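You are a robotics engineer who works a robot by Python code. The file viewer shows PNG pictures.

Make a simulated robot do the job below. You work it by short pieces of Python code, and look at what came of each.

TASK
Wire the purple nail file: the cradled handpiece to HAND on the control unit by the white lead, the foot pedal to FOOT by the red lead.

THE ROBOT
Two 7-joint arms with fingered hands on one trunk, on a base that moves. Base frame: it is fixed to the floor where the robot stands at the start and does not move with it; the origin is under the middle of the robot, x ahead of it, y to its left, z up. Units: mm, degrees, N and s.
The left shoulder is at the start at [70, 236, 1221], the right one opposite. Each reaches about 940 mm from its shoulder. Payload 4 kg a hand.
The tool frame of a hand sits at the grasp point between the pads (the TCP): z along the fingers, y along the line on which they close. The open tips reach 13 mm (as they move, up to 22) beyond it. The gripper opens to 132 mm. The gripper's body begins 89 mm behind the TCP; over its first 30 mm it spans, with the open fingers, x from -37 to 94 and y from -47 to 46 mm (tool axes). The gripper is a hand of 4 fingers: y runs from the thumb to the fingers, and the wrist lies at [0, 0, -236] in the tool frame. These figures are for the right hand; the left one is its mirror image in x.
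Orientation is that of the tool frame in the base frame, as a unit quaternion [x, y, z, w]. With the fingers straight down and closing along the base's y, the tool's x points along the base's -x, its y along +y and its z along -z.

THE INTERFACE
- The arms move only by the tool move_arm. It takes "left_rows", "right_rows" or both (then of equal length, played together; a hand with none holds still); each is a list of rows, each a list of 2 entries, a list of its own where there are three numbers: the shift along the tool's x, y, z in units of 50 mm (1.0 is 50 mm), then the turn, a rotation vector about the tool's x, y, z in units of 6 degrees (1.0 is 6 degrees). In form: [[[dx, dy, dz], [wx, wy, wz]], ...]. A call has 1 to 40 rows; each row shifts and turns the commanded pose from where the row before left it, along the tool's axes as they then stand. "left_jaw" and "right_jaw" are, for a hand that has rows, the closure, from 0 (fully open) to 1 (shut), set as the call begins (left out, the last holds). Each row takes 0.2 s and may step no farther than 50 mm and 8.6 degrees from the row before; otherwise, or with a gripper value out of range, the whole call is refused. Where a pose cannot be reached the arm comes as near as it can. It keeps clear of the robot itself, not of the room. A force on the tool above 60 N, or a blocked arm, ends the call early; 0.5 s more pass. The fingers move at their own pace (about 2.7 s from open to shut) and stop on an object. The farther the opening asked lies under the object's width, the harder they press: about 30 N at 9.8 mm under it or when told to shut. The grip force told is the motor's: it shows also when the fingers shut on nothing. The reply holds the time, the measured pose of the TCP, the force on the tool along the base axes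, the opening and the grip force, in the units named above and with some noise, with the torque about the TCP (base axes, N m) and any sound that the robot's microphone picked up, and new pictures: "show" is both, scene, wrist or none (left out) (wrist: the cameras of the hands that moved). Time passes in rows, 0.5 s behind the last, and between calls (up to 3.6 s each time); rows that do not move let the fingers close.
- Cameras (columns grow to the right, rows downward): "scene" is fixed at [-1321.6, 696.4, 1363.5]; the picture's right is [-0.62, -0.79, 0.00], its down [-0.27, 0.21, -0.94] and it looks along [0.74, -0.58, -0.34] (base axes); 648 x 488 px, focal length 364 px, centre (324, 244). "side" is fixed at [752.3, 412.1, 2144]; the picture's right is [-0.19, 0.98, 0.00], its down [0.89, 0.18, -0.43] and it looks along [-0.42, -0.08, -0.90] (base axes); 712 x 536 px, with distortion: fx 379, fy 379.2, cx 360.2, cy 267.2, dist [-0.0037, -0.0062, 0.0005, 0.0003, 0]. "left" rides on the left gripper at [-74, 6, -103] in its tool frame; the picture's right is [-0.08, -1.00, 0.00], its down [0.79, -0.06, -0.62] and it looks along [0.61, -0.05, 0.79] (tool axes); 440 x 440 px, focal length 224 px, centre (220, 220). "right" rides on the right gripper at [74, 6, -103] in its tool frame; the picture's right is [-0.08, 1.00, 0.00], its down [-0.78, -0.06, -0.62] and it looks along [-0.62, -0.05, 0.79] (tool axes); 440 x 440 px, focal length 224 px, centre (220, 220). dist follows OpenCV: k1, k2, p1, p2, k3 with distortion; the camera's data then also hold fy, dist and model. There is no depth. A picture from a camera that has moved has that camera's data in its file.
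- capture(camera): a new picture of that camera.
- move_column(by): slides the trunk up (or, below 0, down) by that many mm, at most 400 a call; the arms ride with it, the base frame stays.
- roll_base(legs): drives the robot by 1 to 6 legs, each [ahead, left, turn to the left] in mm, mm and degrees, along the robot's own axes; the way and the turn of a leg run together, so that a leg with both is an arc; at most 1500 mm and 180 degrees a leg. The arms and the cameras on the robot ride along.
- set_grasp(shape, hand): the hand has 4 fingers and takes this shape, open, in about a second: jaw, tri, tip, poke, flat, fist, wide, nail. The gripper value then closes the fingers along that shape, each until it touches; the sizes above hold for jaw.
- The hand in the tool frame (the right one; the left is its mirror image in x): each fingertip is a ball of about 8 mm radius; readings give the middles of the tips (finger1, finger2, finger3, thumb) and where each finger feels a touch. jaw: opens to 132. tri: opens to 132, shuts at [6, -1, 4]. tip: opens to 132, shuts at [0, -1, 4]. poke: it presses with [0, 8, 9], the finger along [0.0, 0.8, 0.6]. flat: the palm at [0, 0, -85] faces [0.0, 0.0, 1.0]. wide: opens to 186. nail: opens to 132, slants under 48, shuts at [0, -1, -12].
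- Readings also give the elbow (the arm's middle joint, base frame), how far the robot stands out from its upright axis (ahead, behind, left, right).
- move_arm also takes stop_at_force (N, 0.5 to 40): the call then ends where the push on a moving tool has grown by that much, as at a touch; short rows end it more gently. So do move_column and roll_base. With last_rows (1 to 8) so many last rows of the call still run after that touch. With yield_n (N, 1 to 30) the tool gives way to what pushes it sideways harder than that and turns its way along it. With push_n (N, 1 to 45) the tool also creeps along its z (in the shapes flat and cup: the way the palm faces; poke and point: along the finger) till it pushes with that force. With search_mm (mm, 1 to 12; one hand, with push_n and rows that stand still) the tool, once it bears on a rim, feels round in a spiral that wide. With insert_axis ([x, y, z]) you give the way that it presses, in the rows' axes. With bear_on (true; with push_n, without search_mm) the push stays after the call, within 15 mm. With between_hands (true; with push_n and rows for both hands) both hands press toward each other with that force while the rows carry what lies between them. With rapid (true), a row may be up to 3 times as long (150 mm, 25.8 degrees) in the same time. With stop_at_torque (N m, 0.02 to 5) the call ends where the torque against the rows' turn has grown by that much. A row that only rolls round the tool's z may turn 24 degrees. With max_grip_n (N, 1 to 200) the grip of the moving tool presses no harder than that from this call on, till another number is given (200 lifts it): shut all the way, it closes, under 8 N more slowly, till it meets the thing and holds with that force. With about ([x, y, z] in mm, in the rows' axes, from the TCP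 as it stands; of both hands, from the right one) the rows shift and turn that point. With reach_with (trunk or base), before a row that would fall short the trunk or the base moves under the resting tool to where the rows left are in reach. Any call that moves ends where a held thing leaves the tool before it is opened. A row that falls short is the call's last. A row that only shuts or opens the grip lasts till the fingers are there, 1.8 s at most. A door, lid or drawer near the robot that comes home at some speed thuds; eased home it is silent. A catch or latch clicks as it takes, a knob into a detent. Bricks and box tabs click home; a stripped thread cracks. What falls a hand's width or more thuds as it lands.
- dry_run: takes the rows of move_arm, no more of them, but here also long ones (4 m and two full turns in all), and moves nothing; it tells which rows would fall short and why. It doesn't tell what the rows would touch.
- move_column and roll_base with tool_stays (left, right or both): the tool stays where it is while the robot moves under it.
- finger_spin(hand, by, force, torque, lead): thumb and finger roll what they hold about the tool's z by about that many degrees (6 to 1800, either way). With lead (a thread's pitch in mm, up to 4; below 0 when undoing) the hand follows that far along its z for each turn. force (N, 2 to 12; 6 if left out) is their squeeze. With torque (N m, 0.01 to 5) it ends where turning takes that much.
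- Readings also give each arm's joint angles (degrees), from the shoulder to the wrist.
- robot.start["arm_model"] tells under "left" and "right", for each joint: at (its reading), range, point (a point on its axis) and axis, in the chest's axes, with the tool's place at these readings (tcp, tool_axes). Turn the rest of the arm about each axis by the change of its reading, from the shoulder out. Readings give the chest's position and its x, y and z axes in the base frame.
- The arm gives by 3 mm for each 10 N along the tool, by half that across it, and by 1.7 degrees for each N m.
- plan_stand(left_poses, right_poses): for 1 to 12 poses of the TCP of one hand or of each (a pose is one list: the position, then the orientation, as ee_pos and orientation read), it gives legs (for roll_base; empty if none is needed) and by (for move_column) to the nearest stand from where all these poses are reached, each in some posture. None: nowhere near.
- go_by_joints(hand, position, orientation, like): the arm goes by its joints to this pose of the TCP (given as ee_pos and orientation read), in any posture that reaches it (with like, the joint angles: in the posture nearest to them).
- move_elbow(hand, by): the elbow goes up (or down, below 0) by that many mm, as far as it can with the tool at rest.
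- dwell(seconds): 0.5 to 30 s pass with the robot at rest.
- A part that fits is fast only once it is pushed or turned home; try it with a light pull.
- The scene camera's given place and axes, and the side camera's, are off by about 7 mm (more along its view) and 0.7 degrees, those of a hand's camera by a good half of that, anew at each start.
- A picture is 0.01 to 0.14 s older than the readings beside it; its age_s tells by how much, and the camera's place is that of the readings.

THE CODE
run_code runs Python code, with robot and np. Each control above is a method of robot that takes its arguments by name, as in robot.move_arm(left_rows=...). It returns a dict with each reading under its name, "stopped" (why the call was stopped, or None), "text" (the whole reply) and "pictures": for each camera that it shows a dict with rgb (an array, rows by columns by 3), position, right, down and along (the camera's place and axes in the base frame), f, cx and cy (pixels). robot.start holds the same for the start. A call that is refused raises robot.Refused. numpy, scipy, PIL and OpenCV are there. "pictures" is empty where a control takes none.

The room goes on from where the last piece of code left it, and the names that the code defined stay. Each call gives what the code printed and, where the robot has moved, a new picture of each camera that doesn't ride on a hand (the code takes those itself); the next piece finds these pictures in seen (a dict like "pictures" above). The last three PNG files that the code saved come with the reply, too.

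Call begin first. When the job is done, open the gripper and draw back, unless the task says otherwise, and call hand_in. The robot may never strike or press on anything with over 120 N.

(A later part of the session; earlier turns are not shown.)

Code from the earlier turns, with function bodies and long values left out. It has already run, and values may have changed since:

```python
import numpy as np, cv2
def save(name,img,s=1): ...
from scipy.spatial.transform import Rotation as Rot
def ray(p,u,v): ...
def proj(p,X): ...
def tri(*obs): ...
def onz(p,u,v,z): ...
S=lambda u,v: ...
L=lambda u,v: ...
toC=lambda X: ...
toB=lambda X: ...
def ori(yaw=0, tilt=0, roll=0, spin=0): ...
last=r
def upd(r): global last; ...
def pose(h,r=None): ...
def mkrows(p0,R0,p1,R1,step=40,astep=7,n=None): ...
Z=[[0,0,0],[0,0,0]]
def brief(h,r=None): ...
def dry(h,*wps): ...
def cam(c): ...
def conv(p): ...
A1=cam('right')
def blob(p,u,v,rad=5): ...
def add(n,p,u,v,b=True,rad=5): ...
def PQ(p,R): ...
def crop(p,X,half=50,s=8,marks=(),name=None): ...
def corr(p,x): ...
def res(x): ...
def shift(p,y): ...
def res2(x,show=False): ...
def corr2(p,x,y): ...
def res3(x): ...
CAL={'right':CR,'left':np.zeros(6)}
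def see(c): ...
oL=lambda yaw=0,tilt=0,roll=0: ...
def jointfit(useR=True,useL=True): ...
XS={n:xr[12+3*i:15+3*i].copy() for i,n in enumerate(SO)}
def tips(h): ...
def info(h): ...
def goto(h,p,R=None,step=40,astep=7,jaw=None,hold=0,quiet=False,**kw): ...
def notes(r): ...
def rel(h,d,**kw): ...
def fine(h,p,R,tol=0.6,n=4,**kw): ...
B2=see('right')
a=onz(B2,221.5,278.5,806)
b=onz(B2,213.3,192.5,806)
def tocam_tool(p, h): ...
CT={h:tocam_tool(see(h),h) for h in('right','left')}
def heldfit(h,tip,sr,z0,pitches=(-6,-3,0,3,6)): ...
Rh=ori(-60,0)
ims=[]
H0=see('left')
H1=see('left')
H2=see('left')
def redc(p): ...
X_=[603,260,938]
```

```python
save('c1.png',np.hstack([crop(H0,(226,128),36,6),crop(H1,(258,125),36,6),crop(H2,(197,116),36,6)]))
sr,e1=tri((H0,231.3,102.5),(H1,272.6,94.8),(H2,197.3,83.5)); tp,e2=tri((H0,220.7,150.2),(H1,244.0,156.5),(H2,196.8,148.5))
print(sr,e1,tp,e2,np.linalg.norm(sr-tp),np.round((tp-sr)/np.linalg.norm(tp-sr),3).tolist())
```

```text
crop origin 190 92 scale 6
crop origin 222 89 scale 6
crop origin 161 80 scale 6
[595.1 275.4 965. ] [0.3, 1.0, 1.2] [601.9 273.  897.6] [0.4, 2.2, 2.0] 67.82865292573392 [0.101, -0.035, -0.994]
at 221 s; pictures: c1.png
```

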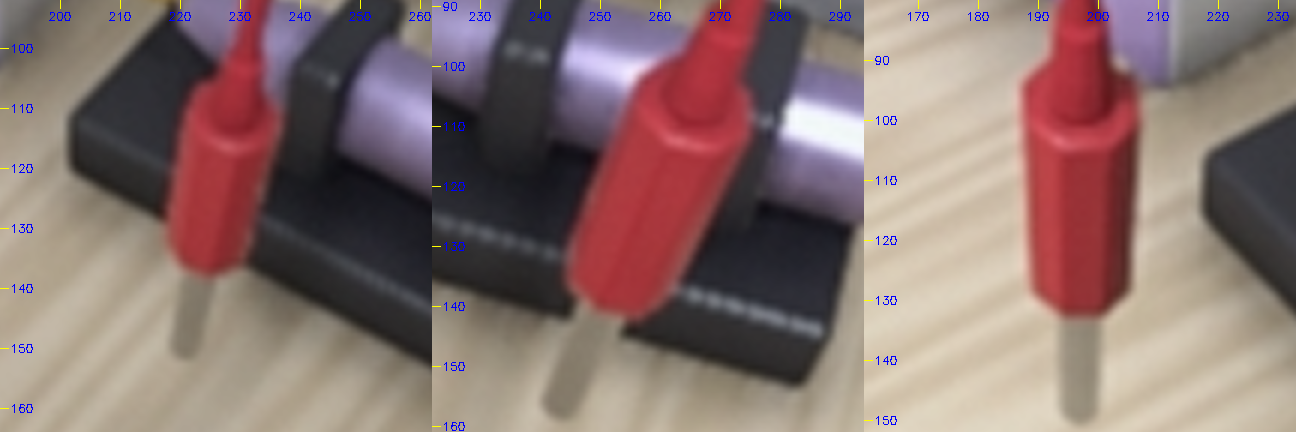

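```python
def onx(h,u,v,x):
    o,d=ray(CT[h],u/2,v/2); return o+d*(x-o[0])/d[0]
print('idle DIP',onx('right',781,327,33),'PIP',onx('right',815,418,33),'PIP rim',onx('right',748,412,33),'knuckle',onx('right',735,720,30))
print('tip-shape thumb DIP',onx('right',341,432,11),'PIP',onx('right',214,511,12),'finger DIP',onx('right',538,412,9),'PIP',onx('right',635,493,10))
print('nail thumb DIP',onx('right',295,445,11),'PIP',onx('right',160,528,12),'finger DIP',onx('right',566,427,9),'PIP',onx('right',690,503,10))
print('discs',onx('right',305,432,11),onx('right',165,520,12),onx('right',570,412,9),onx('right',682,495,10))
h1=[H0,H1,H2]
print('pedal crest',tri((H0,412/1.3,60/1.3),(H1,391/1.3,33/1.3),(H2,(1070-572)/1.3,100/1.3)))
a1=corr(A1,CAL['right']); print(onz(a1,98,138,856),onz(a1,188,138,856))
```

```text
idle DIP [ 33.   67.4 -23. ] PIP [ 33.   55.9 -50.8] PIP rim [ 33.   48.1 -48.5] knuckle [ 30.   28.1 -86.6]
tip-shape thumb DIP [ 11.  -21.8 -16.8] PIP [ 12.  -42.4 -41.4] finger DIP [  9.   25.7 -11.2] PIP [ 10.   38.8 -41.1]
nail thumb DIP [ 11.  -31.9 -20.7] PIP [ 12.  -51.5 -45.1] finger DIP [  9.   31.  -17.9] PIP [ 10.   47.6 -44.4]
discs [ 11.  -30.8 -15.8] [ 12.  -51.5 -43.1] [  9.   33.3 -12.1] [ 10.   47.  -42.3]
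pedal crest (array([586.2, -36.4, 857.1]), [10.4, 2.6, 8.1])
[581.2 -39.1 856. ] [589.7  38.7 856. ]
at 221 s; pictures: none, as the robot has not moved
```

```python
def graspR(h,d,psi,t):
    d=np.array(d,float); d/=np.linalg.norm(d)
    hh=np.array([np.cos(np.radians(psi)),np.sin(np.radians(psi)),0]); hh-=d*(hh@d); hh/=np.linalg.norm(hh)
    t=np.radians(t); z=np.sin(t)*d+np.cos(t)*hh; f=np.cos(t)*d-np.sin(t)*hh
    x=f if h=='left' else -f
    return np.c_[x,np.cross(z,x),z]
d=(tp-sr)/np.linalg.norm(tp-sr); pin=tp-d*49
RL=graspR('left',d,-68,35)
PL=pin-RL@np.array([0,-1,3.5])
print(pin,PL)
goto('left',PL-RL[:,2]*70,RL,jaw=0.72)
goto('left',PL-RL[:,2]*25,RL,step=15,hold=4); print(last['left_joint angles']); info('left')
H3=see('left'); T=tips('left')
crop(H3,(220,190),60,7,marks=[T[1],T[3],tp,sr,pin],name='c1.png');
```

```text
[597.  274.8 946.3] [596.7 277.9 948.2]
left t 222.2 p [570.4 330.5 985.1] z [0.371, -0.776, -0.51] y [0.919, 0.385, 0.083] F [-0.6 -0.1  0.9] T [-0.01, 0.03, -0.01] open 36.9 gf 0.0 elb [ 300.3  651.1 1384.1] stop None
left t 223.6 p [588.6 298.9 958.9] z [0.355, -0.782, -0.512] y [0.926, 0.368, 0.079] F [ 0.1  0.1 -0.1] T [0.0, 0.0, -0.02] open 37.2 gf 0.1 elb [ 335.7  632.7 1363.2] stop None
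[59.4, 65.8, -118.2, 98.1, 10.3, 20.5, 135.8]
  tips [[-23.3, 102.1, -11.9], [0.7, 25.8, 4.9], [23.5, 101.8, -12.5], [-0.7, -27.8, 2.9]] touch None []
crop origin 160 130 scale 7
at 224 s; pictures: scene, side, c1.png
```

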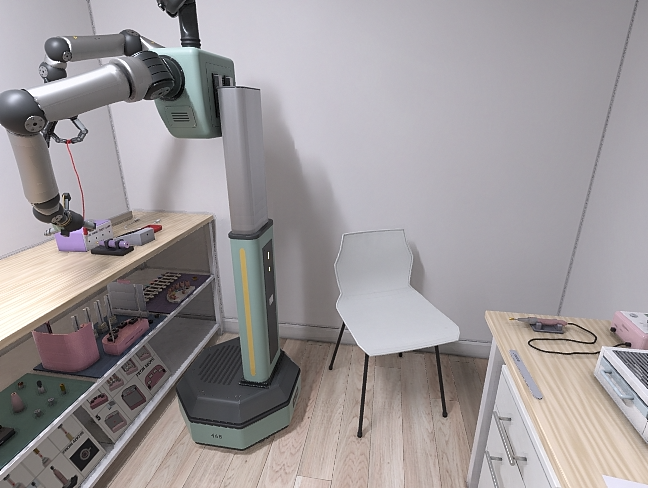

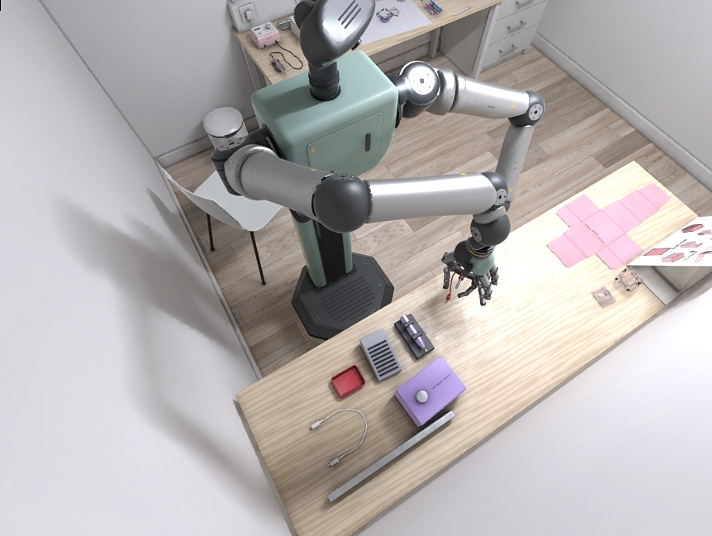

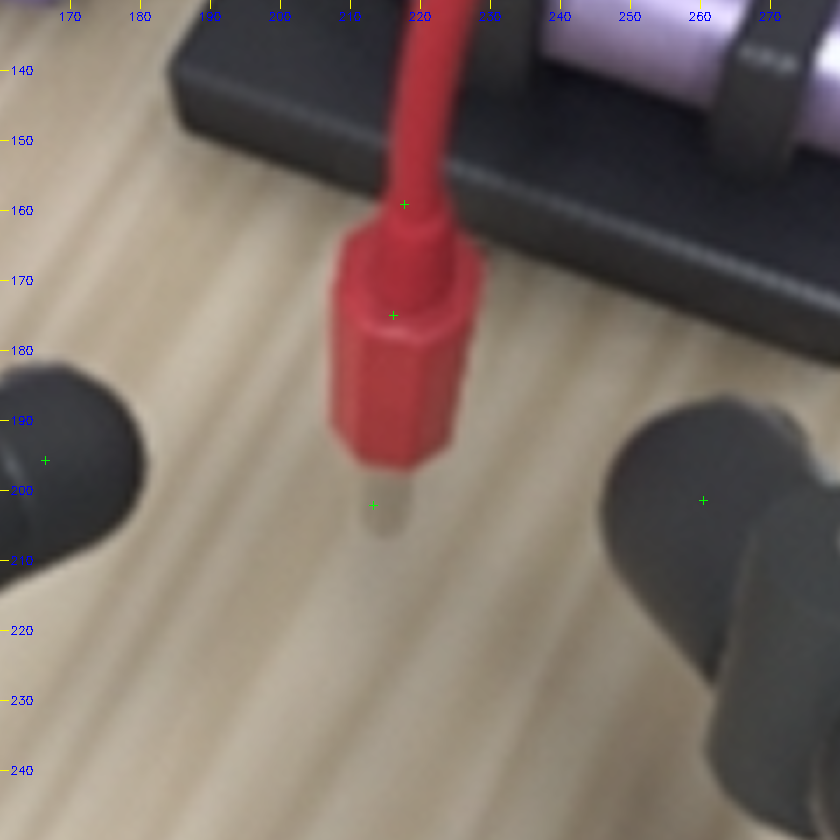

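```python
sr,e1=tri((H0,231.3,102.5),(H1,272.6,94.8),(H2,197.3,83.5),(H3,219.5,160),(H3,219.5,160)); tp,e2=tri((H0,220.7,149.7),(H1,243.5,156.5),(H2,196.8,148),(H3,215,203.5),(H3,215,203.5))
print(sr,e1,tp,e2,np.linalg.norm(sr-tp)); d=(tp-sr)/np.linalg.norm(tp-sr); pin=(tp-d*49+sr+d*18.5)/2
RL=graspR('left',d,-70,35); PL=pin-RL@np.array([0,-1,3.5])
goto('left',PL,RL,step=6,hold=4); info('left')
p,R=pose('left'); print('err in tool',R.T@(PL-p))
H4=see('left'); T=tips('left')
crop(H4,(215,205),50,8,marks=[T[1],T[3],tp,sr,pin],name='c1.png');
```

```text
[594.5 275.7 965.2] [0.3, 1.4, 1.1, 0.6, 0.6] [601.1 273.7 898.7] [0.5, 2.8, 1.4, 1.1, 1.1] 66.90029765363977
left t 225.5 p [595.8 279.  947.4] z [0.335, -0.784, -0.523] y [0.936, 0.342, 0.087] F [-0.9  0.6 -0.1] T [0.01, -0.01, -0.01] open 37.2 gf 0.1 elb [ 351.7  621.4 1350.7] stop None
  tips [[-23.3, 102.1, -11.9], [0.7, 25.8, 4.9], [23.5, 101.8, -12.5], [-0.7, -27.8, 2.9]] touch None []
err in tool [-1.8  0.1 -0.1]
crop origin 165 155 scale 8
at 226 s; pictures: scene, side, c1.png
```

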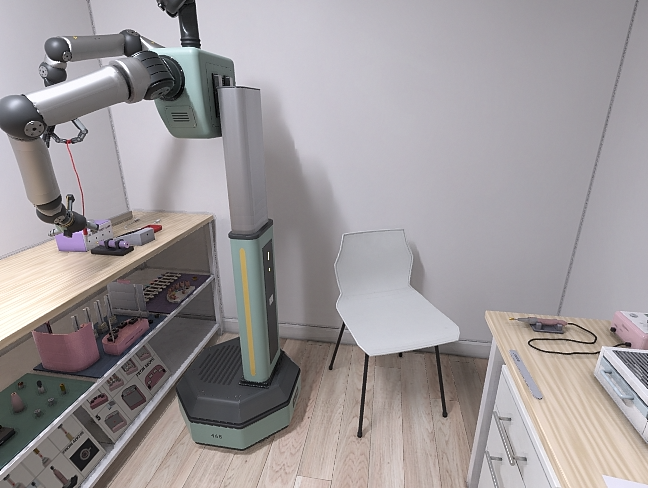

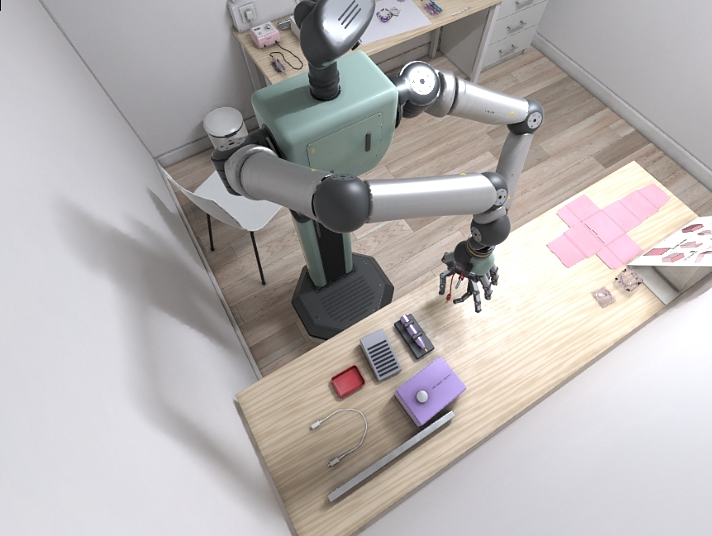

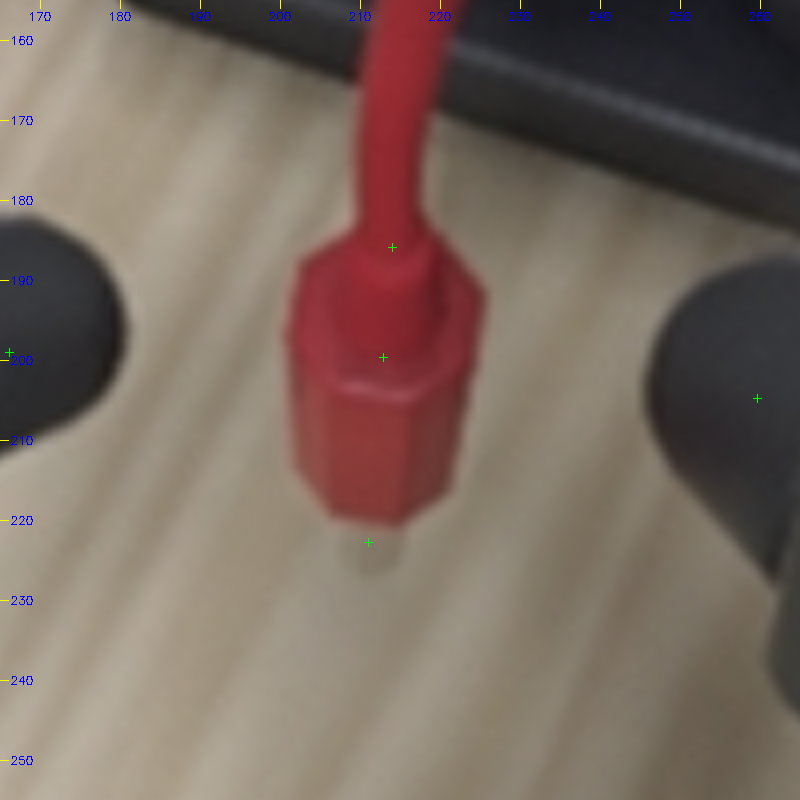

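```python
rel('left',-d*2.5,step=1.5,hold=3)
p,R=pose('left'); print('pin in tool',R.T@(pin-p))
H5=see('left')
r=upd(robot.move_arm(left_rows=[Z]*6,left_jaw=1.0,max_grip_n=20)); brief('left'); notes(r); info('left')
r=upd(robot.dwell(seconds=1.5)); brief('left'); info('left')
H6=see('left')
save('c1.png',np.hstack([crop(H5,(215,205),40,7,marks=[tp,sr,pin]),crop(H6,(215,205),40,7,marks=[tp,sr,pin])]))
```

```text
left t 226.6 p [594.2 277.8 951.9] z [0.335, -0.784, -0.523] y [0.936, 0.342, 0.087] F [-0.8  0.  -0.3] T [-0.02, -0.04, 0.0] open 37.2 gf 0.1 elb [ 348.8  623.7 1353. ] stop None
pin in tool [2.5 0.6 5.3]
left t 229.4 p [594.1 277.6 951.8] z [0.335, -0.784, -0.523] y [0.936, 0.342, 0.087] F [ 0.7 -1.  -0.4] T [0.03, 0.03, 0.0] open 10.2 gf 19.6 elb [ 348.8  623.7 1353. ] stop None
  tips [[-22.9, 78.2, 3.0], [0.0, 12.3, 4.0], [22.9, 77.2, 3.3], [-0.5, -13.7, 3.2]] touch [None, [-0.6, 6.3, 4.3], None, [0.1, -7.2, 2.4]] []
left t 230.9 p [594.1 277.7 951.8] z [0.335, -0.784, -0.523] y [0.936, 0.342, 0.087] F [-0.2  0.6  0. ] T [0.02, 0.02, 0.04] open 10.2 gf 20.2 elb [ 348.8  623.7 1353. ] stop None
  tips [[-22.4, 76.1, 4.4], [0.0, 12.3, 4.0], [22.8, 76.8, 4.1], [-0.5, -13.7, 3.2]] touch [None, [-0.3, 6.6, 4.2], None, [0.2, -7.2, 3.1]] []
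crop origin 175 165 scale 7
crop origin 175 165 scale 7
at 231 s; pictures: scene, side, c1.png
```

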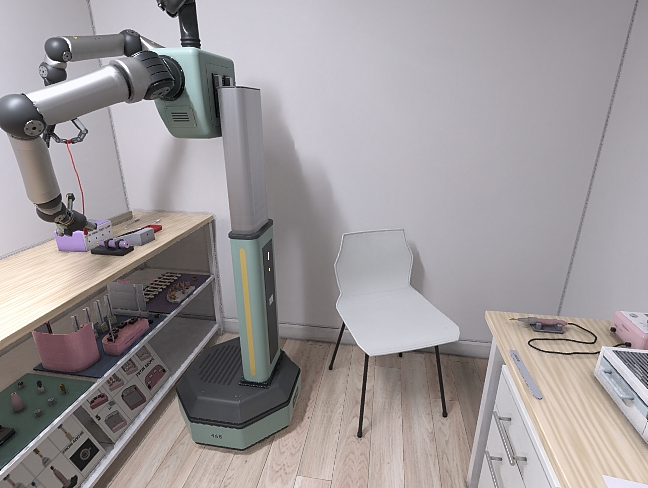

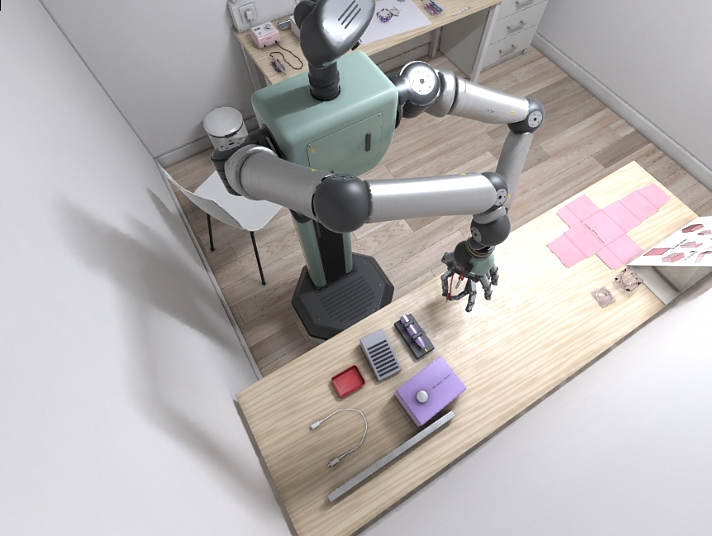

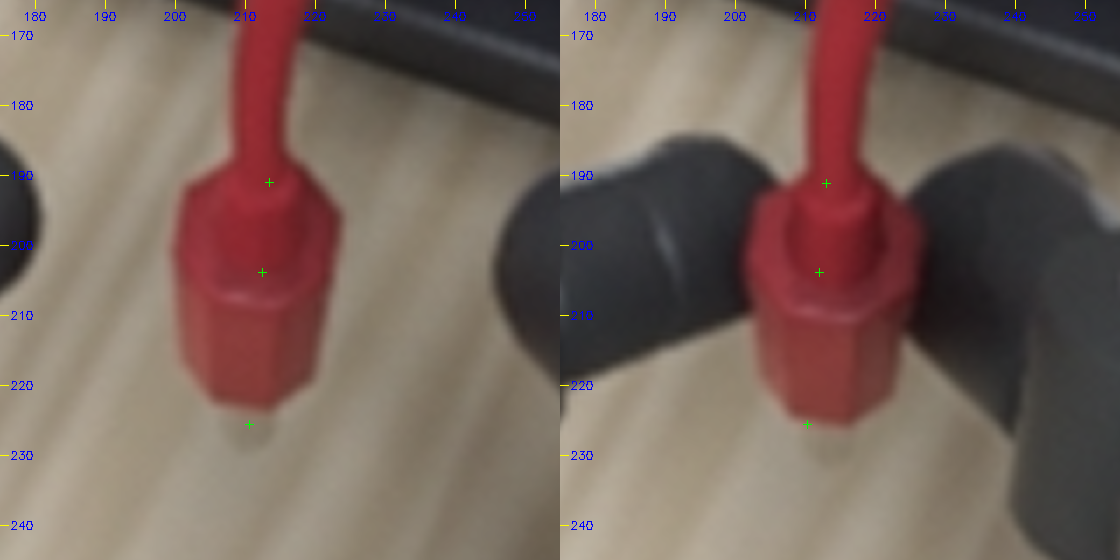

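```python
def onsphere(h,q,c,rad,far=True):
    o,dd=ray(CT[h],*q); b=(o-c)@dd; disc=b*b-((o-c)@(o-c)-rad*rad); return o+dd*(-b+(1 if far else -1)*np.sqrt(disc))
pc=np.array([0,-.5,3.6])
tipL=onsphere('left',(213.5,227.5),pc,51.5); srL=onsphere('left',(214.2,193),pc,16,False)
dL=(tipL-srL)/np.linalg.norm(tipL-srL); print(tipL,srL,np.round(dL,3).tolist(),np.degrees(np.arctan2(dL[2],dL[0])),np.degrees(np.arcsin(dL[1])))
def rows2(wps,step=15,astep=4):
    (pl,Rl),(pr,Rr)=pose('left'),pose('right'); Lr=[];Rr_=[]
    for (a,A),(b,Bm) in wps:
        n=max(len(mkrows(pl,Rl,a,A,step,astep)),len(mkrows(pr,Rr,b,Bm,step,astep)))
        Lr+=mkrows(pl,Rl,a,A,n=n); Rr_+=mkrows(pr,Rr,b,Bm,n=n)
        pl,Rl,pr,Rr=np.array(a,float),A,np.array(b,float),Bm
    return Lr,Rr_
def dry2(wps):
    a,b=rows2(wps,60,12); print(robot.dry_run(left_rows=a,right_rows=b)['text'])
def go2(wp,step=15,astep=4,**kw):
    a,b=rows2([wp],step,astep); assert len(a)<=40
    r=upd(robot.move_arm(left_rows=a,right_rows=b,**kw)); notes(r); brief('left'); brief('right'); return r
WP=[(([570,280,960],oL(110,-45)),([560,100,1130],ori(-45,0))),
    (([545,250,930],oL(95,-15)),([500,30,1000],ori(-25,0))),
    (([530,225,910],oL(80,0)),([480,5,880],ori(-5.5,0)))]
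dry2(WP+[(([530,225,910],oL(80,0)),([480,5,829],ori(-5.5,0))),(([530,225,910],oL(80,0)),([531,0,829],ori(-5.5,0)))])
```

```text
[43.4  1.1 31.2] [-11.6   3.1  -6.8] [0.822, -0.029, 0.569] 34.66835115827079 -1.6876710908648354
every row is in reach
left fingertips at the last pose, as now bent (base frame): [[317.0, 544.0, 906.0], [249.0, 529.0, 906.0], [293.0, 583.0, 906.0], [228.0, 515.0, 907.0]]
right fingertips at the last pose, as now bent (base frame): [[326.0, 407.0, 825.0], [386.0, 367.0, 841.0], [363.0, 435.0, 825.0], [400.0, 348.0, 842.0]]
at 231 s; pictures: scene, side
```

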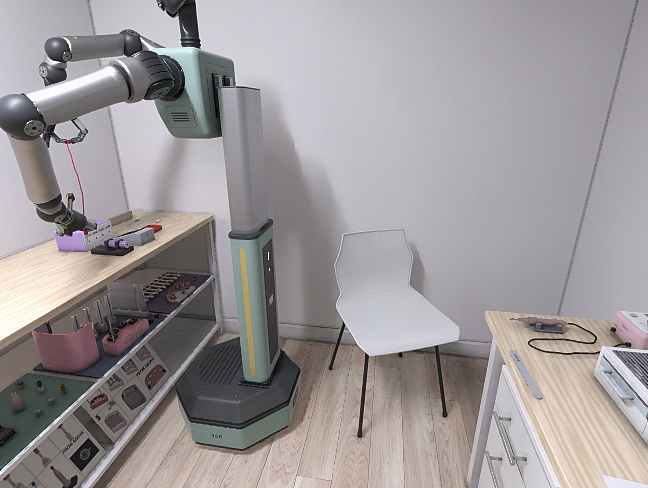

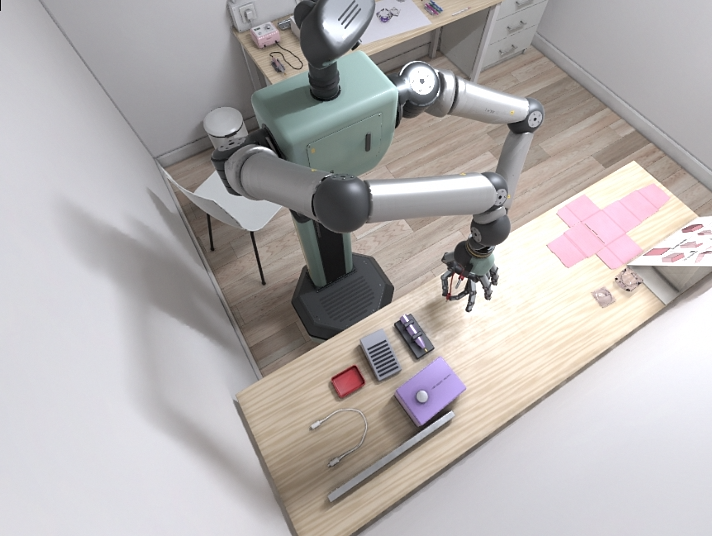

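```python
for w in WP:
    r=go2(w)
    if r['stopped']: break
info('left');info('right'); print(r['stands out'])
r=upd(robot.dwell(seconds=1))
J1=see('right'); J2=see('left'); save('c1.png',J1['rgb'],2); save('c2.png',J2['rgb'],2)
crop(cam('scene'),(120,215),60,6,name='c3.png');
```

```text
left t 234.0 p [569.9 281.  960.5] z [0.237, -0.664, -0.709] y [0.94, 0.34, -0.003] F [ 0.5 -0.   0.2] T [-0.01, -0.01, 0.02] open 10.2 gf 19.7 elb [ 349.6  631.9 1388.2] stop None
right t 234.0 p [ 560.2  100.2 1130.3] z [-0.003, 0.003, -1.0] y [0.706, 0.708, -0.0] F [ 0.5  0.4 -0.4] T [-0.01, -0.01, -0.01] open 7.6 gf 20.2 elb [ 524.6 -160.9 1562.7] stop None
left t 237.4 p [545.8 247.5 930.6] z [0.02, -0.26, -0.965] y [0.996, 0.087, -0.003] F [-0.2  0.6 -0.9] T [0.01, 0.04, 0.0] open 10.2 gf 20.2 elb [ 452.1  549.3 1388.8] stop None
right t 237.4 p [ 500.7   29.3 1000.6] z [0.003, 0.001, -1.0] y [0.418, 0.909, 0.002] F [-0.4 -0.9  0.1] T [0.02, 0.01, 0.01] open 7.6 gf 20.1 elb [ 540.5 -195.5 1482.4] stop None
left t 239.8 p [529.1 225.8 911.6] z [-0.001, 0.002, -1.0] y [0.985, -0.174, -0.001] F [0.8 0.1 0.2] T [0.0, -0.01, 0.01] open 10.2 gf 19.3 elb [ 507.2  462.3 1373.9] stop None
right t 239.8 p [479.8   4.7 879.5] z [0.003, -0.003, -1.0] y [0.099, 0.995, -0.003] F [-0.6 -0.2 -0.4] T [-0.01, -0.02, -0.01] open 7.6 gf 20.3 elb [ 515.5 -227.8 1354.6] stop None
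  tips [[-22.8, 76.7, 3.3], [0.2, 10.9, 4.2], [23.2, 77.1, 2.9], [-0.5, -13.7, 3.2]] touch [None, [0.0, 5.9, 4.8], None, [0.1, -6.3, 3.2]] []
  tips [[22.4, 78.3, 3.4], [0.2, 10.6, -12.2], [-23.4, 78.5, 4.1], [-0.1, -14.3, -12.9]] touch [None, [-0.6, 4.5, -11.1], None, [0.0, -7.3, -12.9]] []
[495.0, 288.0, 451.0, 390.0]
crop origin 60 155 scale 6
at 241 s; pictures: scene, side, c1.png, c2.png, c3.png
```

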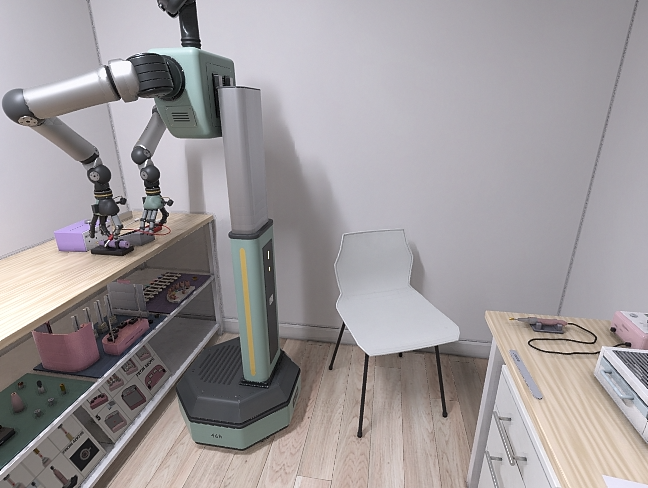

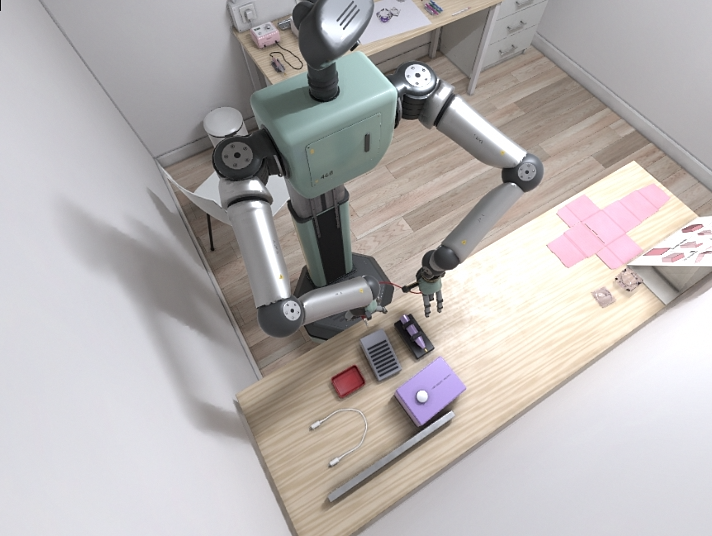

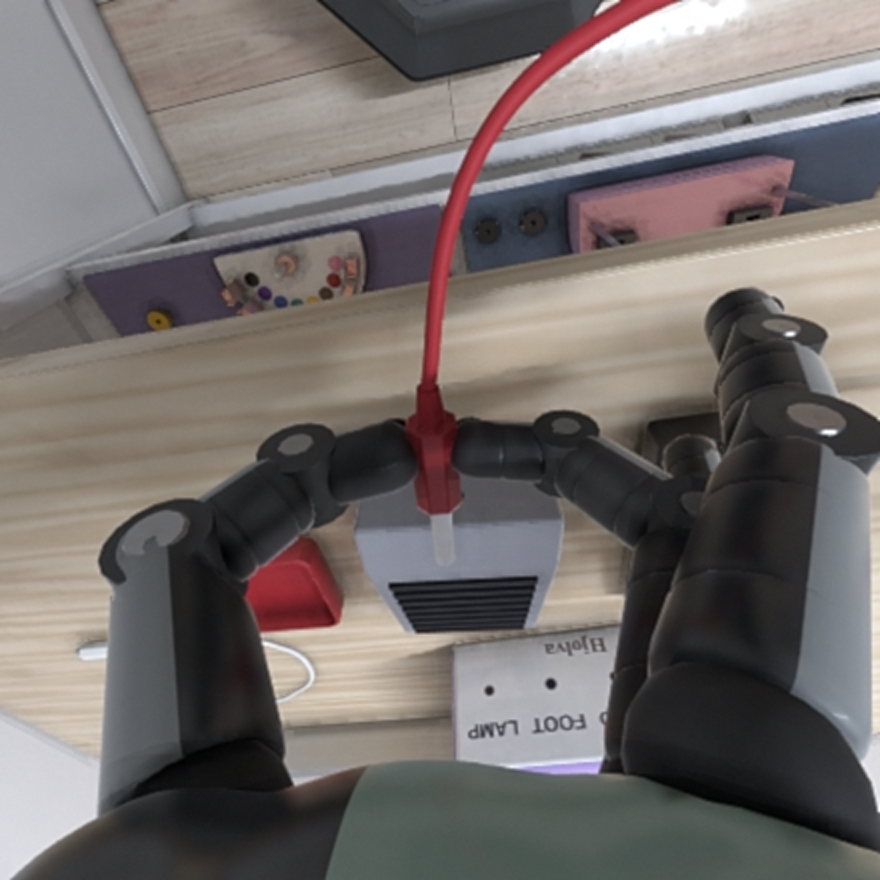

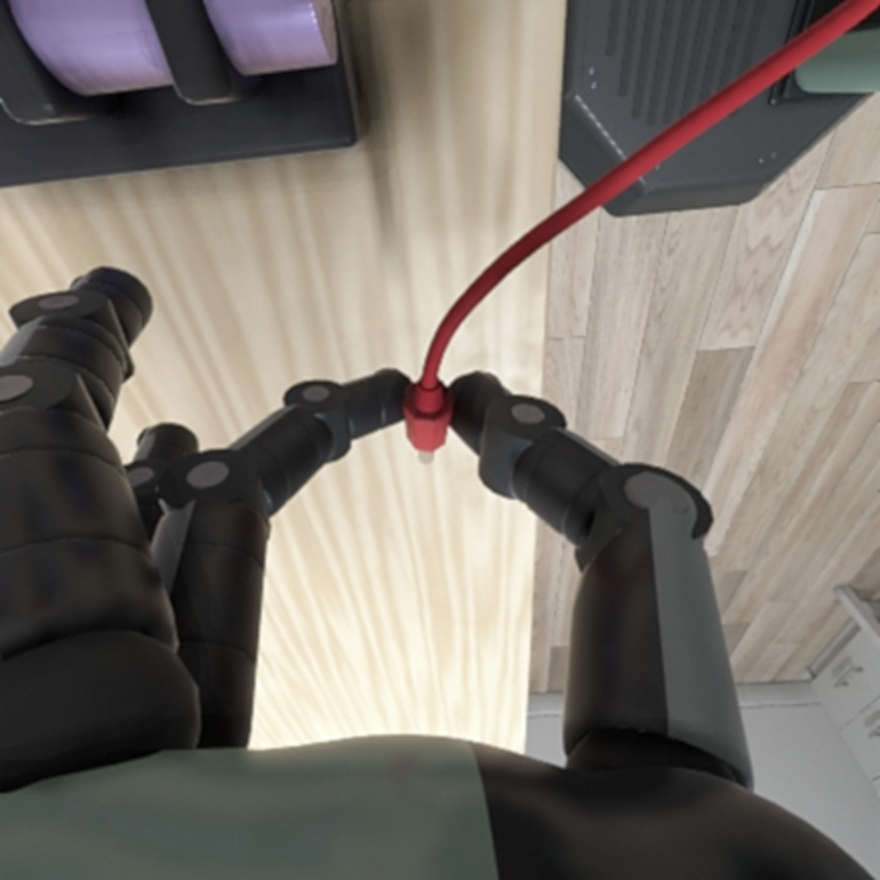

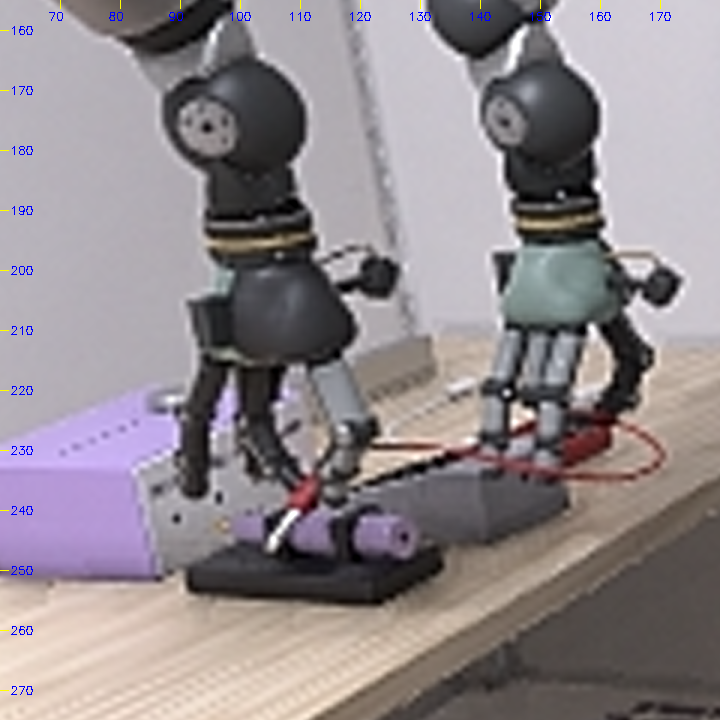

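```python
def alignR(R0,dt,axis):
    # smallest turn of R0 that brings the tool vector dt onto axis
    a=R0@dt; a/=np.linalg.norm(a); c=np.cross(a,axis); s_=np.linalg.norm(c)
    return (Rot.from_rotvec(c/s_*np.arcsin(s_)).as_matrix() if s_>1e-9 else np.eye(3))@R0
ax=lambda y:np.array([np.cos(np.radians(y)),np.sin(np.radians(y)),0])
tipR=np.array([-47.3,-1.5,-13.2]); dR=np.array([-1,-.016,-.013]); dR/=np.linalg.norm(dR)
AP=ax(-5.4); RP=alignR(ori(-5.4,0),dR,AP)
def at(h,S_,A_,gap,tip,R): return S_-A_*gap-R@tip
goto('right',at('right',XS['PED'],AP,20,tipR,RP),RP,step=10,hold=2)
goto('right',at('right',XS['PED'],AP,12,tipR,RP),RP,step=4,hold=3)
def tiperr(h,S_,A_,tip):
    p,R=pose(h); e=p+R@tip-S_; side=np.cross([0,0,1],A_)
    out=np.array([e@A_,e@side,e[2]]); print('  tip along/left/up',out); return out
tiperr('right',XS['PED'],AP,tipR)
K1=see('right'); p,R=pose('right')
crop(K1,(220,260),50,8,marks=[XS['PED'],p+R@tipR],name='c1.png');
```

```text
right t 242.7 p [479.8   6.9 827.3] z [-0.014, 0.002, -1.0] y [0.076, 0.997, 0.001] F [ 0.6  0.3 -0.1] T [0.01, 0.01, 0.0] open 7.5 gf 19.9 elb [ 499.  -221.4 1313. ] stop None
right t 244.1 p [490.1   4.  830. ] z [-0.015, 0.0, -1.0] y [0.083, 0.997, -0.001] F [ 0.2 -0.3  0.1] T [-0.01, -0.01, -0.05] open 7.5 gf 20.2 elb [ 501.6 -223.5 1315.4] stop None
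  tip along/left/up [-10.5  -1.2   1. ]
crop origin 170 210 scale 8
at 244 s; pictures: scene, side, c1.png
```

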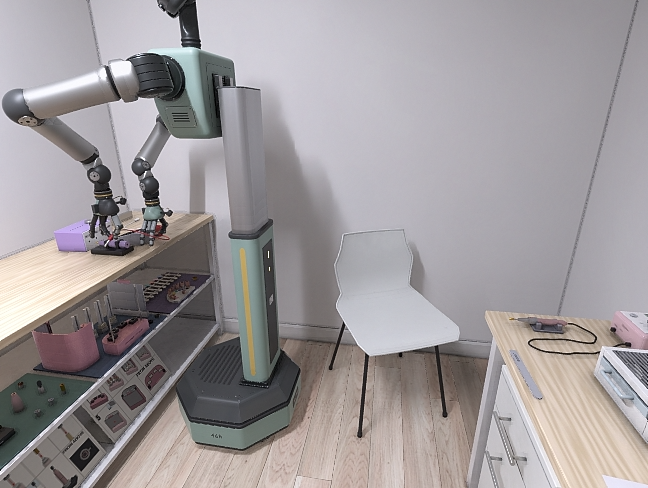

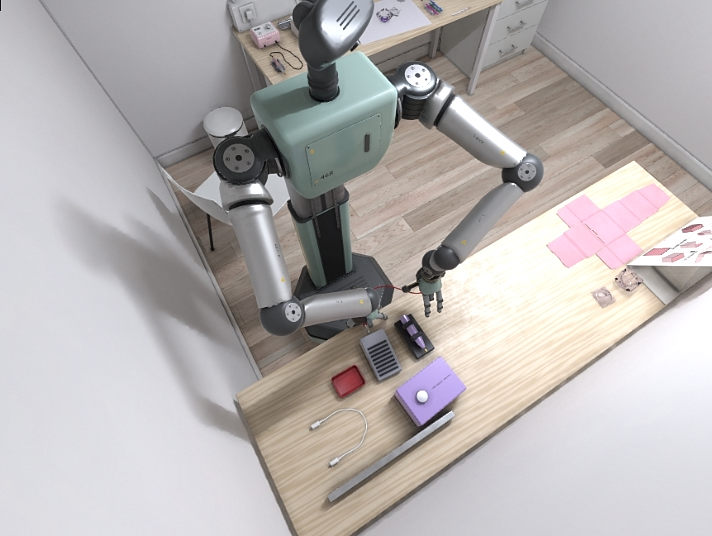

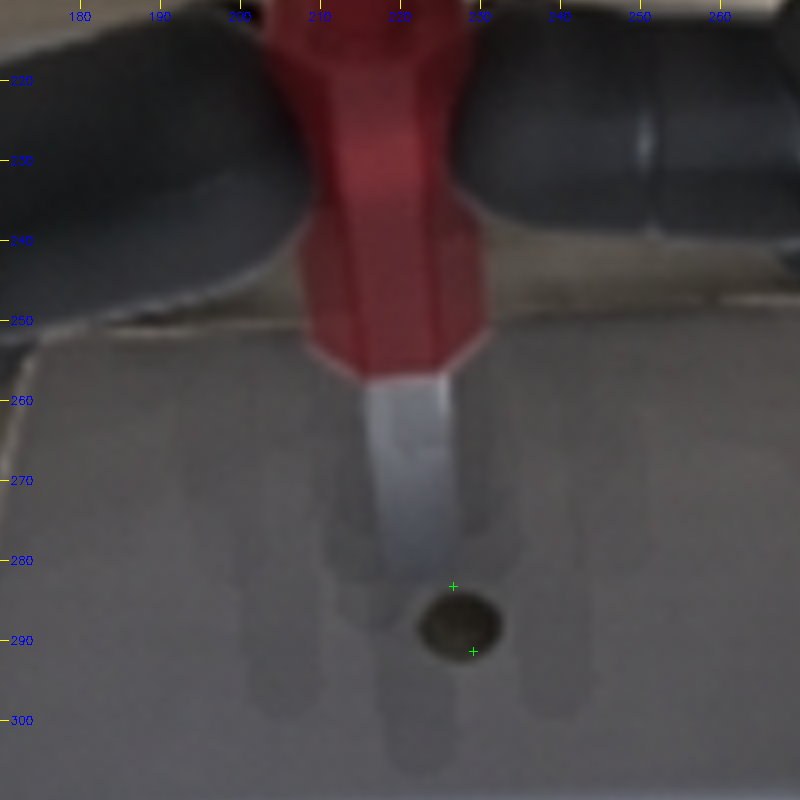

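```python
for i in range(3):
    r=upd(robot.dwell(seconds=0.5)); q=tocam_tool(see('right'),'right')
    print(r['right_ee_pos'],r['right_orientation'],q['position'],np.round(q['along'],4).tolist(),np.round(q['right'],4).tolist(),proj(q,tipR))
q=CT['right']; print(q['position'],np.round(q['along'],4).tolist(),np.round(q['right'],4).tolist(),proj(q,tipR))
r=upd(robot.move_arm(right_rows=[Z],show='wrist')); q=tocam_tool(corr(conv(r['pictures']['right']),CAL['right']),'right'); print(q['position'],np.round(q['along'],4).tolist(),proj(q,tipR))
```

```text
[359.0, 333.4, 830.0] [-0.323, 0.947, -0.003, -0.007] [  75.3    4.5 -102. ] [-0.6173, -0.052, 0.7849] [-0.0844, 0.9964, -0.0003] [226.7 283.2]
[359.0, 333.5, 830.0] [-0.323, 0.947, -0.003, -0.007] [  75.3    4.5 -102. ] [-0.6174, -0.0519, 0.7848] [-0.0843, 0.9965, -0.0004] [226.7 283.2]
[359.1, 333.5, 830.0] [-0.323, 0.947, -0.003, -0.007] [  75.3    4.5 -102. ] [-0.6175, -0.052, 0.7848] [-0.0844, 0.9964, -0.0004] [226.6 283.3]
[  73.1    7.2 -101.5] [-0.6166, -0.0529, 0.7855] [-0.0832, 0.9965, 0.0017] [222.4 282.4]
[  75.3    4.5 -102. ] [-0.6175, -0.052, 0.7848] [226.7 283.2]
at 246 s; pictures: scene, side
```

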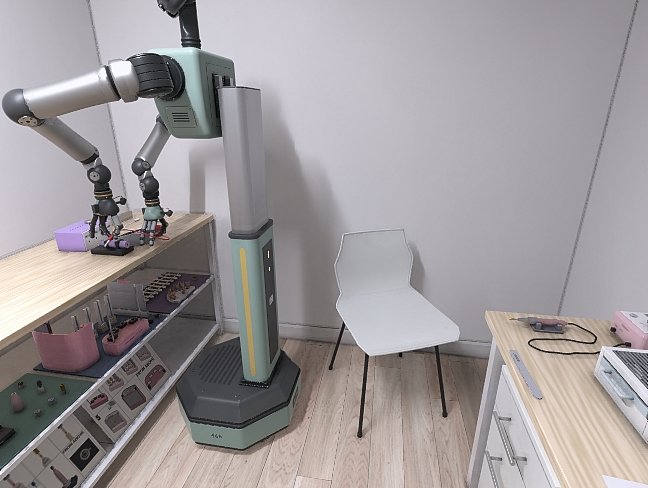

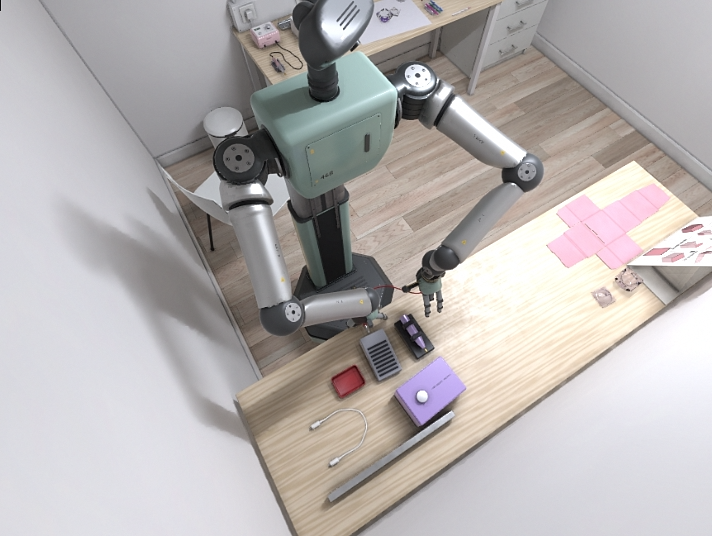

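```python
def mv(h,d,n=None,hold=2,**kw):
    # pure relative shift in counter axes
    _,R=pose(h); d=np.array(d,float)
    n=n or max(1,int(np.ceil(np.linalg.norm(d)/4)))
    rows=[[list(map(float,R.T@d/n/50)),[0,0,0]]]*n+[Z]*hold
    r=upd(robot.move_arm(**{h+'_rows':rows},**kw)); notes(r); return r
cum=np.zeros(3); log=[]
for dd in [(0,0,0),(-5,0,0),(0,3,0),(0,0,-3),(0,-3,0),(0,0,3),(0,1,0),(0,1,0),(0,1,0),(5,0,0)]:
    mv('right',dd); cum+=dd; c=see('right'); p,R=pose('right')
    q=proj(c,XS['PED']); b=np.array(blob(c,q[0]-2,q[1]-3.5,7))
    log.append((cum.copy(),p,c['position'],b,q))
    print(cum,'tcp',p-log[0][1]-cum,'cam',c['position']-log[0][2]-cum,'blob',b,'blob-pred',b-q)
```

```text
[0. 0. 0.] tcp [0. 0. 0.] cam [0. 0. 0.] blob [227.6 288.2] blob-pred [-1.4 -3.2]
[-5.  0.  0.] tcp [-0.8  0.9 -0.6] cam [0.9 1.4 0.4] blob [228.1 293.1] blob-pred [ 0.3 -1.7]
[-5.  3.  0.] tcp [-2.7 -0.9  1.4] cam [0.1 1.5 2.1] blob [223.7 293.3] blob-pred [ 0.2 -0.3]
[-5.  3. -3.] tcp [-1.9  0.3  1.4] cam [1.6 1.3 0. ] blob [223.3 296.5] blob-pred [-0.2 -2.3]
[-5.  0. -3.] tcp [-0.5  0.2  1.2] cam [0.6 2.6 0.8] blob [226.6 296.6] blob-pred [ 0.4 -2.1]
[-5.  0.  0.] tcp [-0.9  0.5  0.8] cam [0.7 1.5 1.4] blob [227.2 293. ] blob-pred [-0.5 -0.8]
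[-5.  1.  0.] tcp [-1.3  0.8  0.3] cam [-0.2  2.5  1.3] blob [225.2 293. ] blob-pred [ 0.5 -1.6]
[-5.  2.  0.] tcp [-0.3  0.7  0.4] cam [-0.6  2.4  2.5] blob [223.1 292.5] blob-pred [-0.4 -1. ]
[-5.  3.  0.] tcp [-0.3 -0.3  0.4] cam [-0.6  1.3  2.6] blob [223.2 292.4] blob-pred [-0.4 -0.9]
[0. 3. 0.] tcp [0.1 1.1 0.8] cam [-0.1  2.7  2.3] blob [220.9 288.9] blob-pred [ 0.2 -0.7]
at 254 s; pictures: scene, side
```

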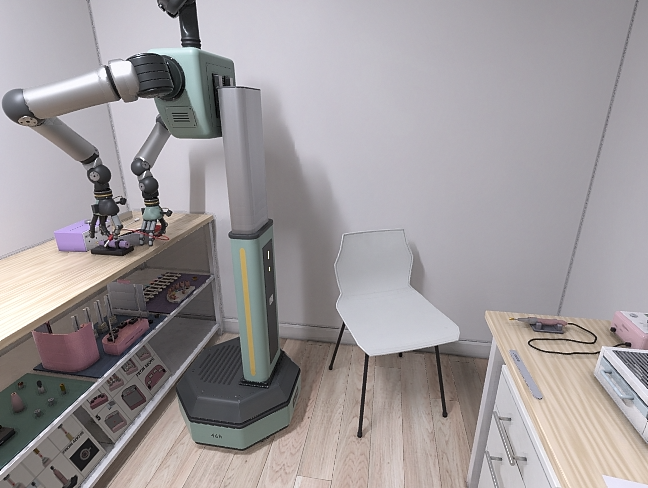

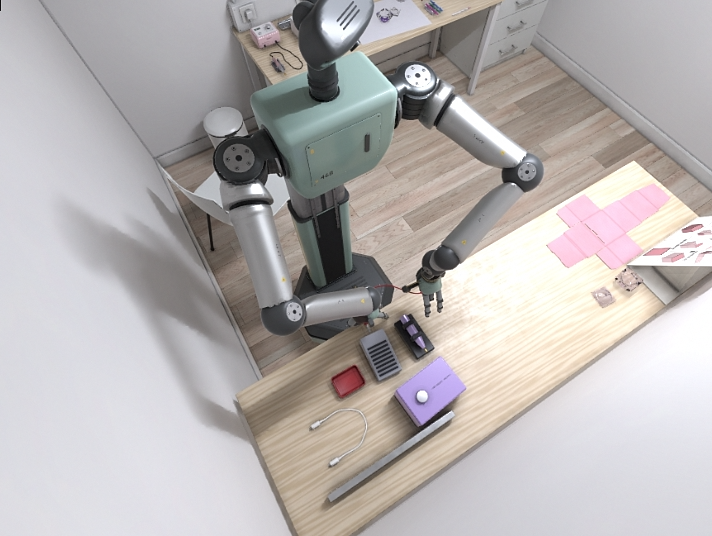

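```python
def nomcam(h):
    sg=1 if h=='right' else -1
    q=dict(CT[h]); raw=tocam_tool(cam(h),h); raw['position']=np.array([74.*sg,6,-103]); return corr(raw,CAL[h])
CT={h:nomcam(h) for h in('right','left')}
for h in CT: print(h,CT[h]['position'],np.round(CT[h]['along'],3).tolist())
print('fingertips nail pred',proj(CT['right'],[0,10.6,-12.2]),proj(CT['right'],[0,-14.5,-13.2]),'left',proj(CT['left'],[0,25.8,4.7]),proj(CT['left'],[0,-27.8,3.2]))
heldfit('right',(222.3,282.5),(213.7,192.5),-12.6,(-2,-1,0,1))
p0=np.mean([l[1]-l[0] for l in log],0); c0=np.mean([l[2]-l[0] for l in log],0); _,R=pose('right')
print('tcp now',p0+cum,'from cam',c0+cum-R@CT['right']['position'])
K2=see('right'); K2['position']=c0+cum
o,dd=ray(K2,220.9,288.9); Sx=o+dd*((XS['PED']-o)@AP)/(dd@AP); print('socket on its face',Sx,XS['PED'])
crop(K2,(220,260),50,8,name='c1.png');
```

```text
right [  74.1    6.7 -102.7] [-0.617, -0.051, 0.785]
left [ -69.6    3.2 -102.9] [0.619, -0.052, 0.784]
fingertips nail pred [239.2 223.3] [191.3 227.7] left [169.4 195.7] [263.6 203.1]
-2 [-46.7  -1.8 -14.2] [ 19.5  -0.8 -11.9] 66.3
-1 [-47.8  -1.9 -13.4] [ 19.7  -0.7 -12.3] 67.6
0 [-49.   -2.  -12.6] [ 19.9  -0.7 -12.6] 68.9
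1 [-50.2  -2.1 -11.7] [ 20.1  -0.7 -13. ] 70.3
tcp now [489.2   7.5 830.6] from cam [489.    6.7 830.7]
socket on its face [547.7  -1.9 840.2] [547.8  -1.2 841.5]
crop origin 170 210 scale 8
at 254 s; pictures: c1.png
```

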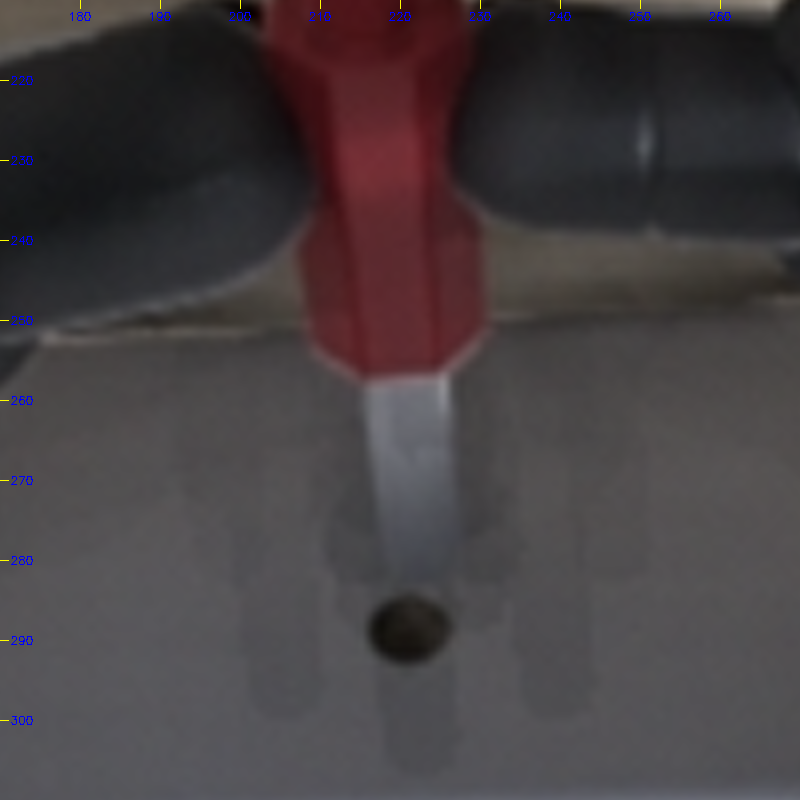

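```python
def onzt(h,q,z):
    o,dd=ray(CT[h],*q); return o+dd*(z-o[2])/dd[2]
print(onzt('right',(220.5,257),-18.6),onzt('right',(216,218.5),-18.6))
SIDE=lambda A_:np.cross([0,0,1],A_)
mv('right',-1.2*SIDE(AP)+[0,0,-2.0],n=2)
mv('right',AP*8,n=4); K3=see('right'); brief('right')
mv('right',AP*12,n=12,hold=0,stop_at_force=2.5); brief('right'); K4=see('right')
save('c1.png',np.hstack([crop(K3,(220,270),35,8),crop(K4,(220,270),35,8)]))
```

```text
[-17.8  -0.6 -18.6] [  9.1  -0.6 -18.6]
right t 255.8 p [498.2   6.3 828.8] z [-0.014, 0.004, -1.0] y [0.084, 0.996, 0.003] F [-0.1 -0.1  0.8] T [0.01, 0.03, 0.0] open 7.5 gf 20.2 elb [ 502.6 -222.8 1316.6] stop None
right t 258.7 p [508.5   4.8 828.6] z [-0.014, 0.004, -1.0] y [0.084, 0.996, 0.003] F [-1.7 -0.5  0.6] T [-0.02, -0.02, -0.04] open 7.5 gf 20.1 elb [ 501.4 -220.7 1315.3] stop None
crop origin 185 235 scale 8
crop origin 185 235 scale 8
at 259 s; pictures: scene, side, c1.png
```

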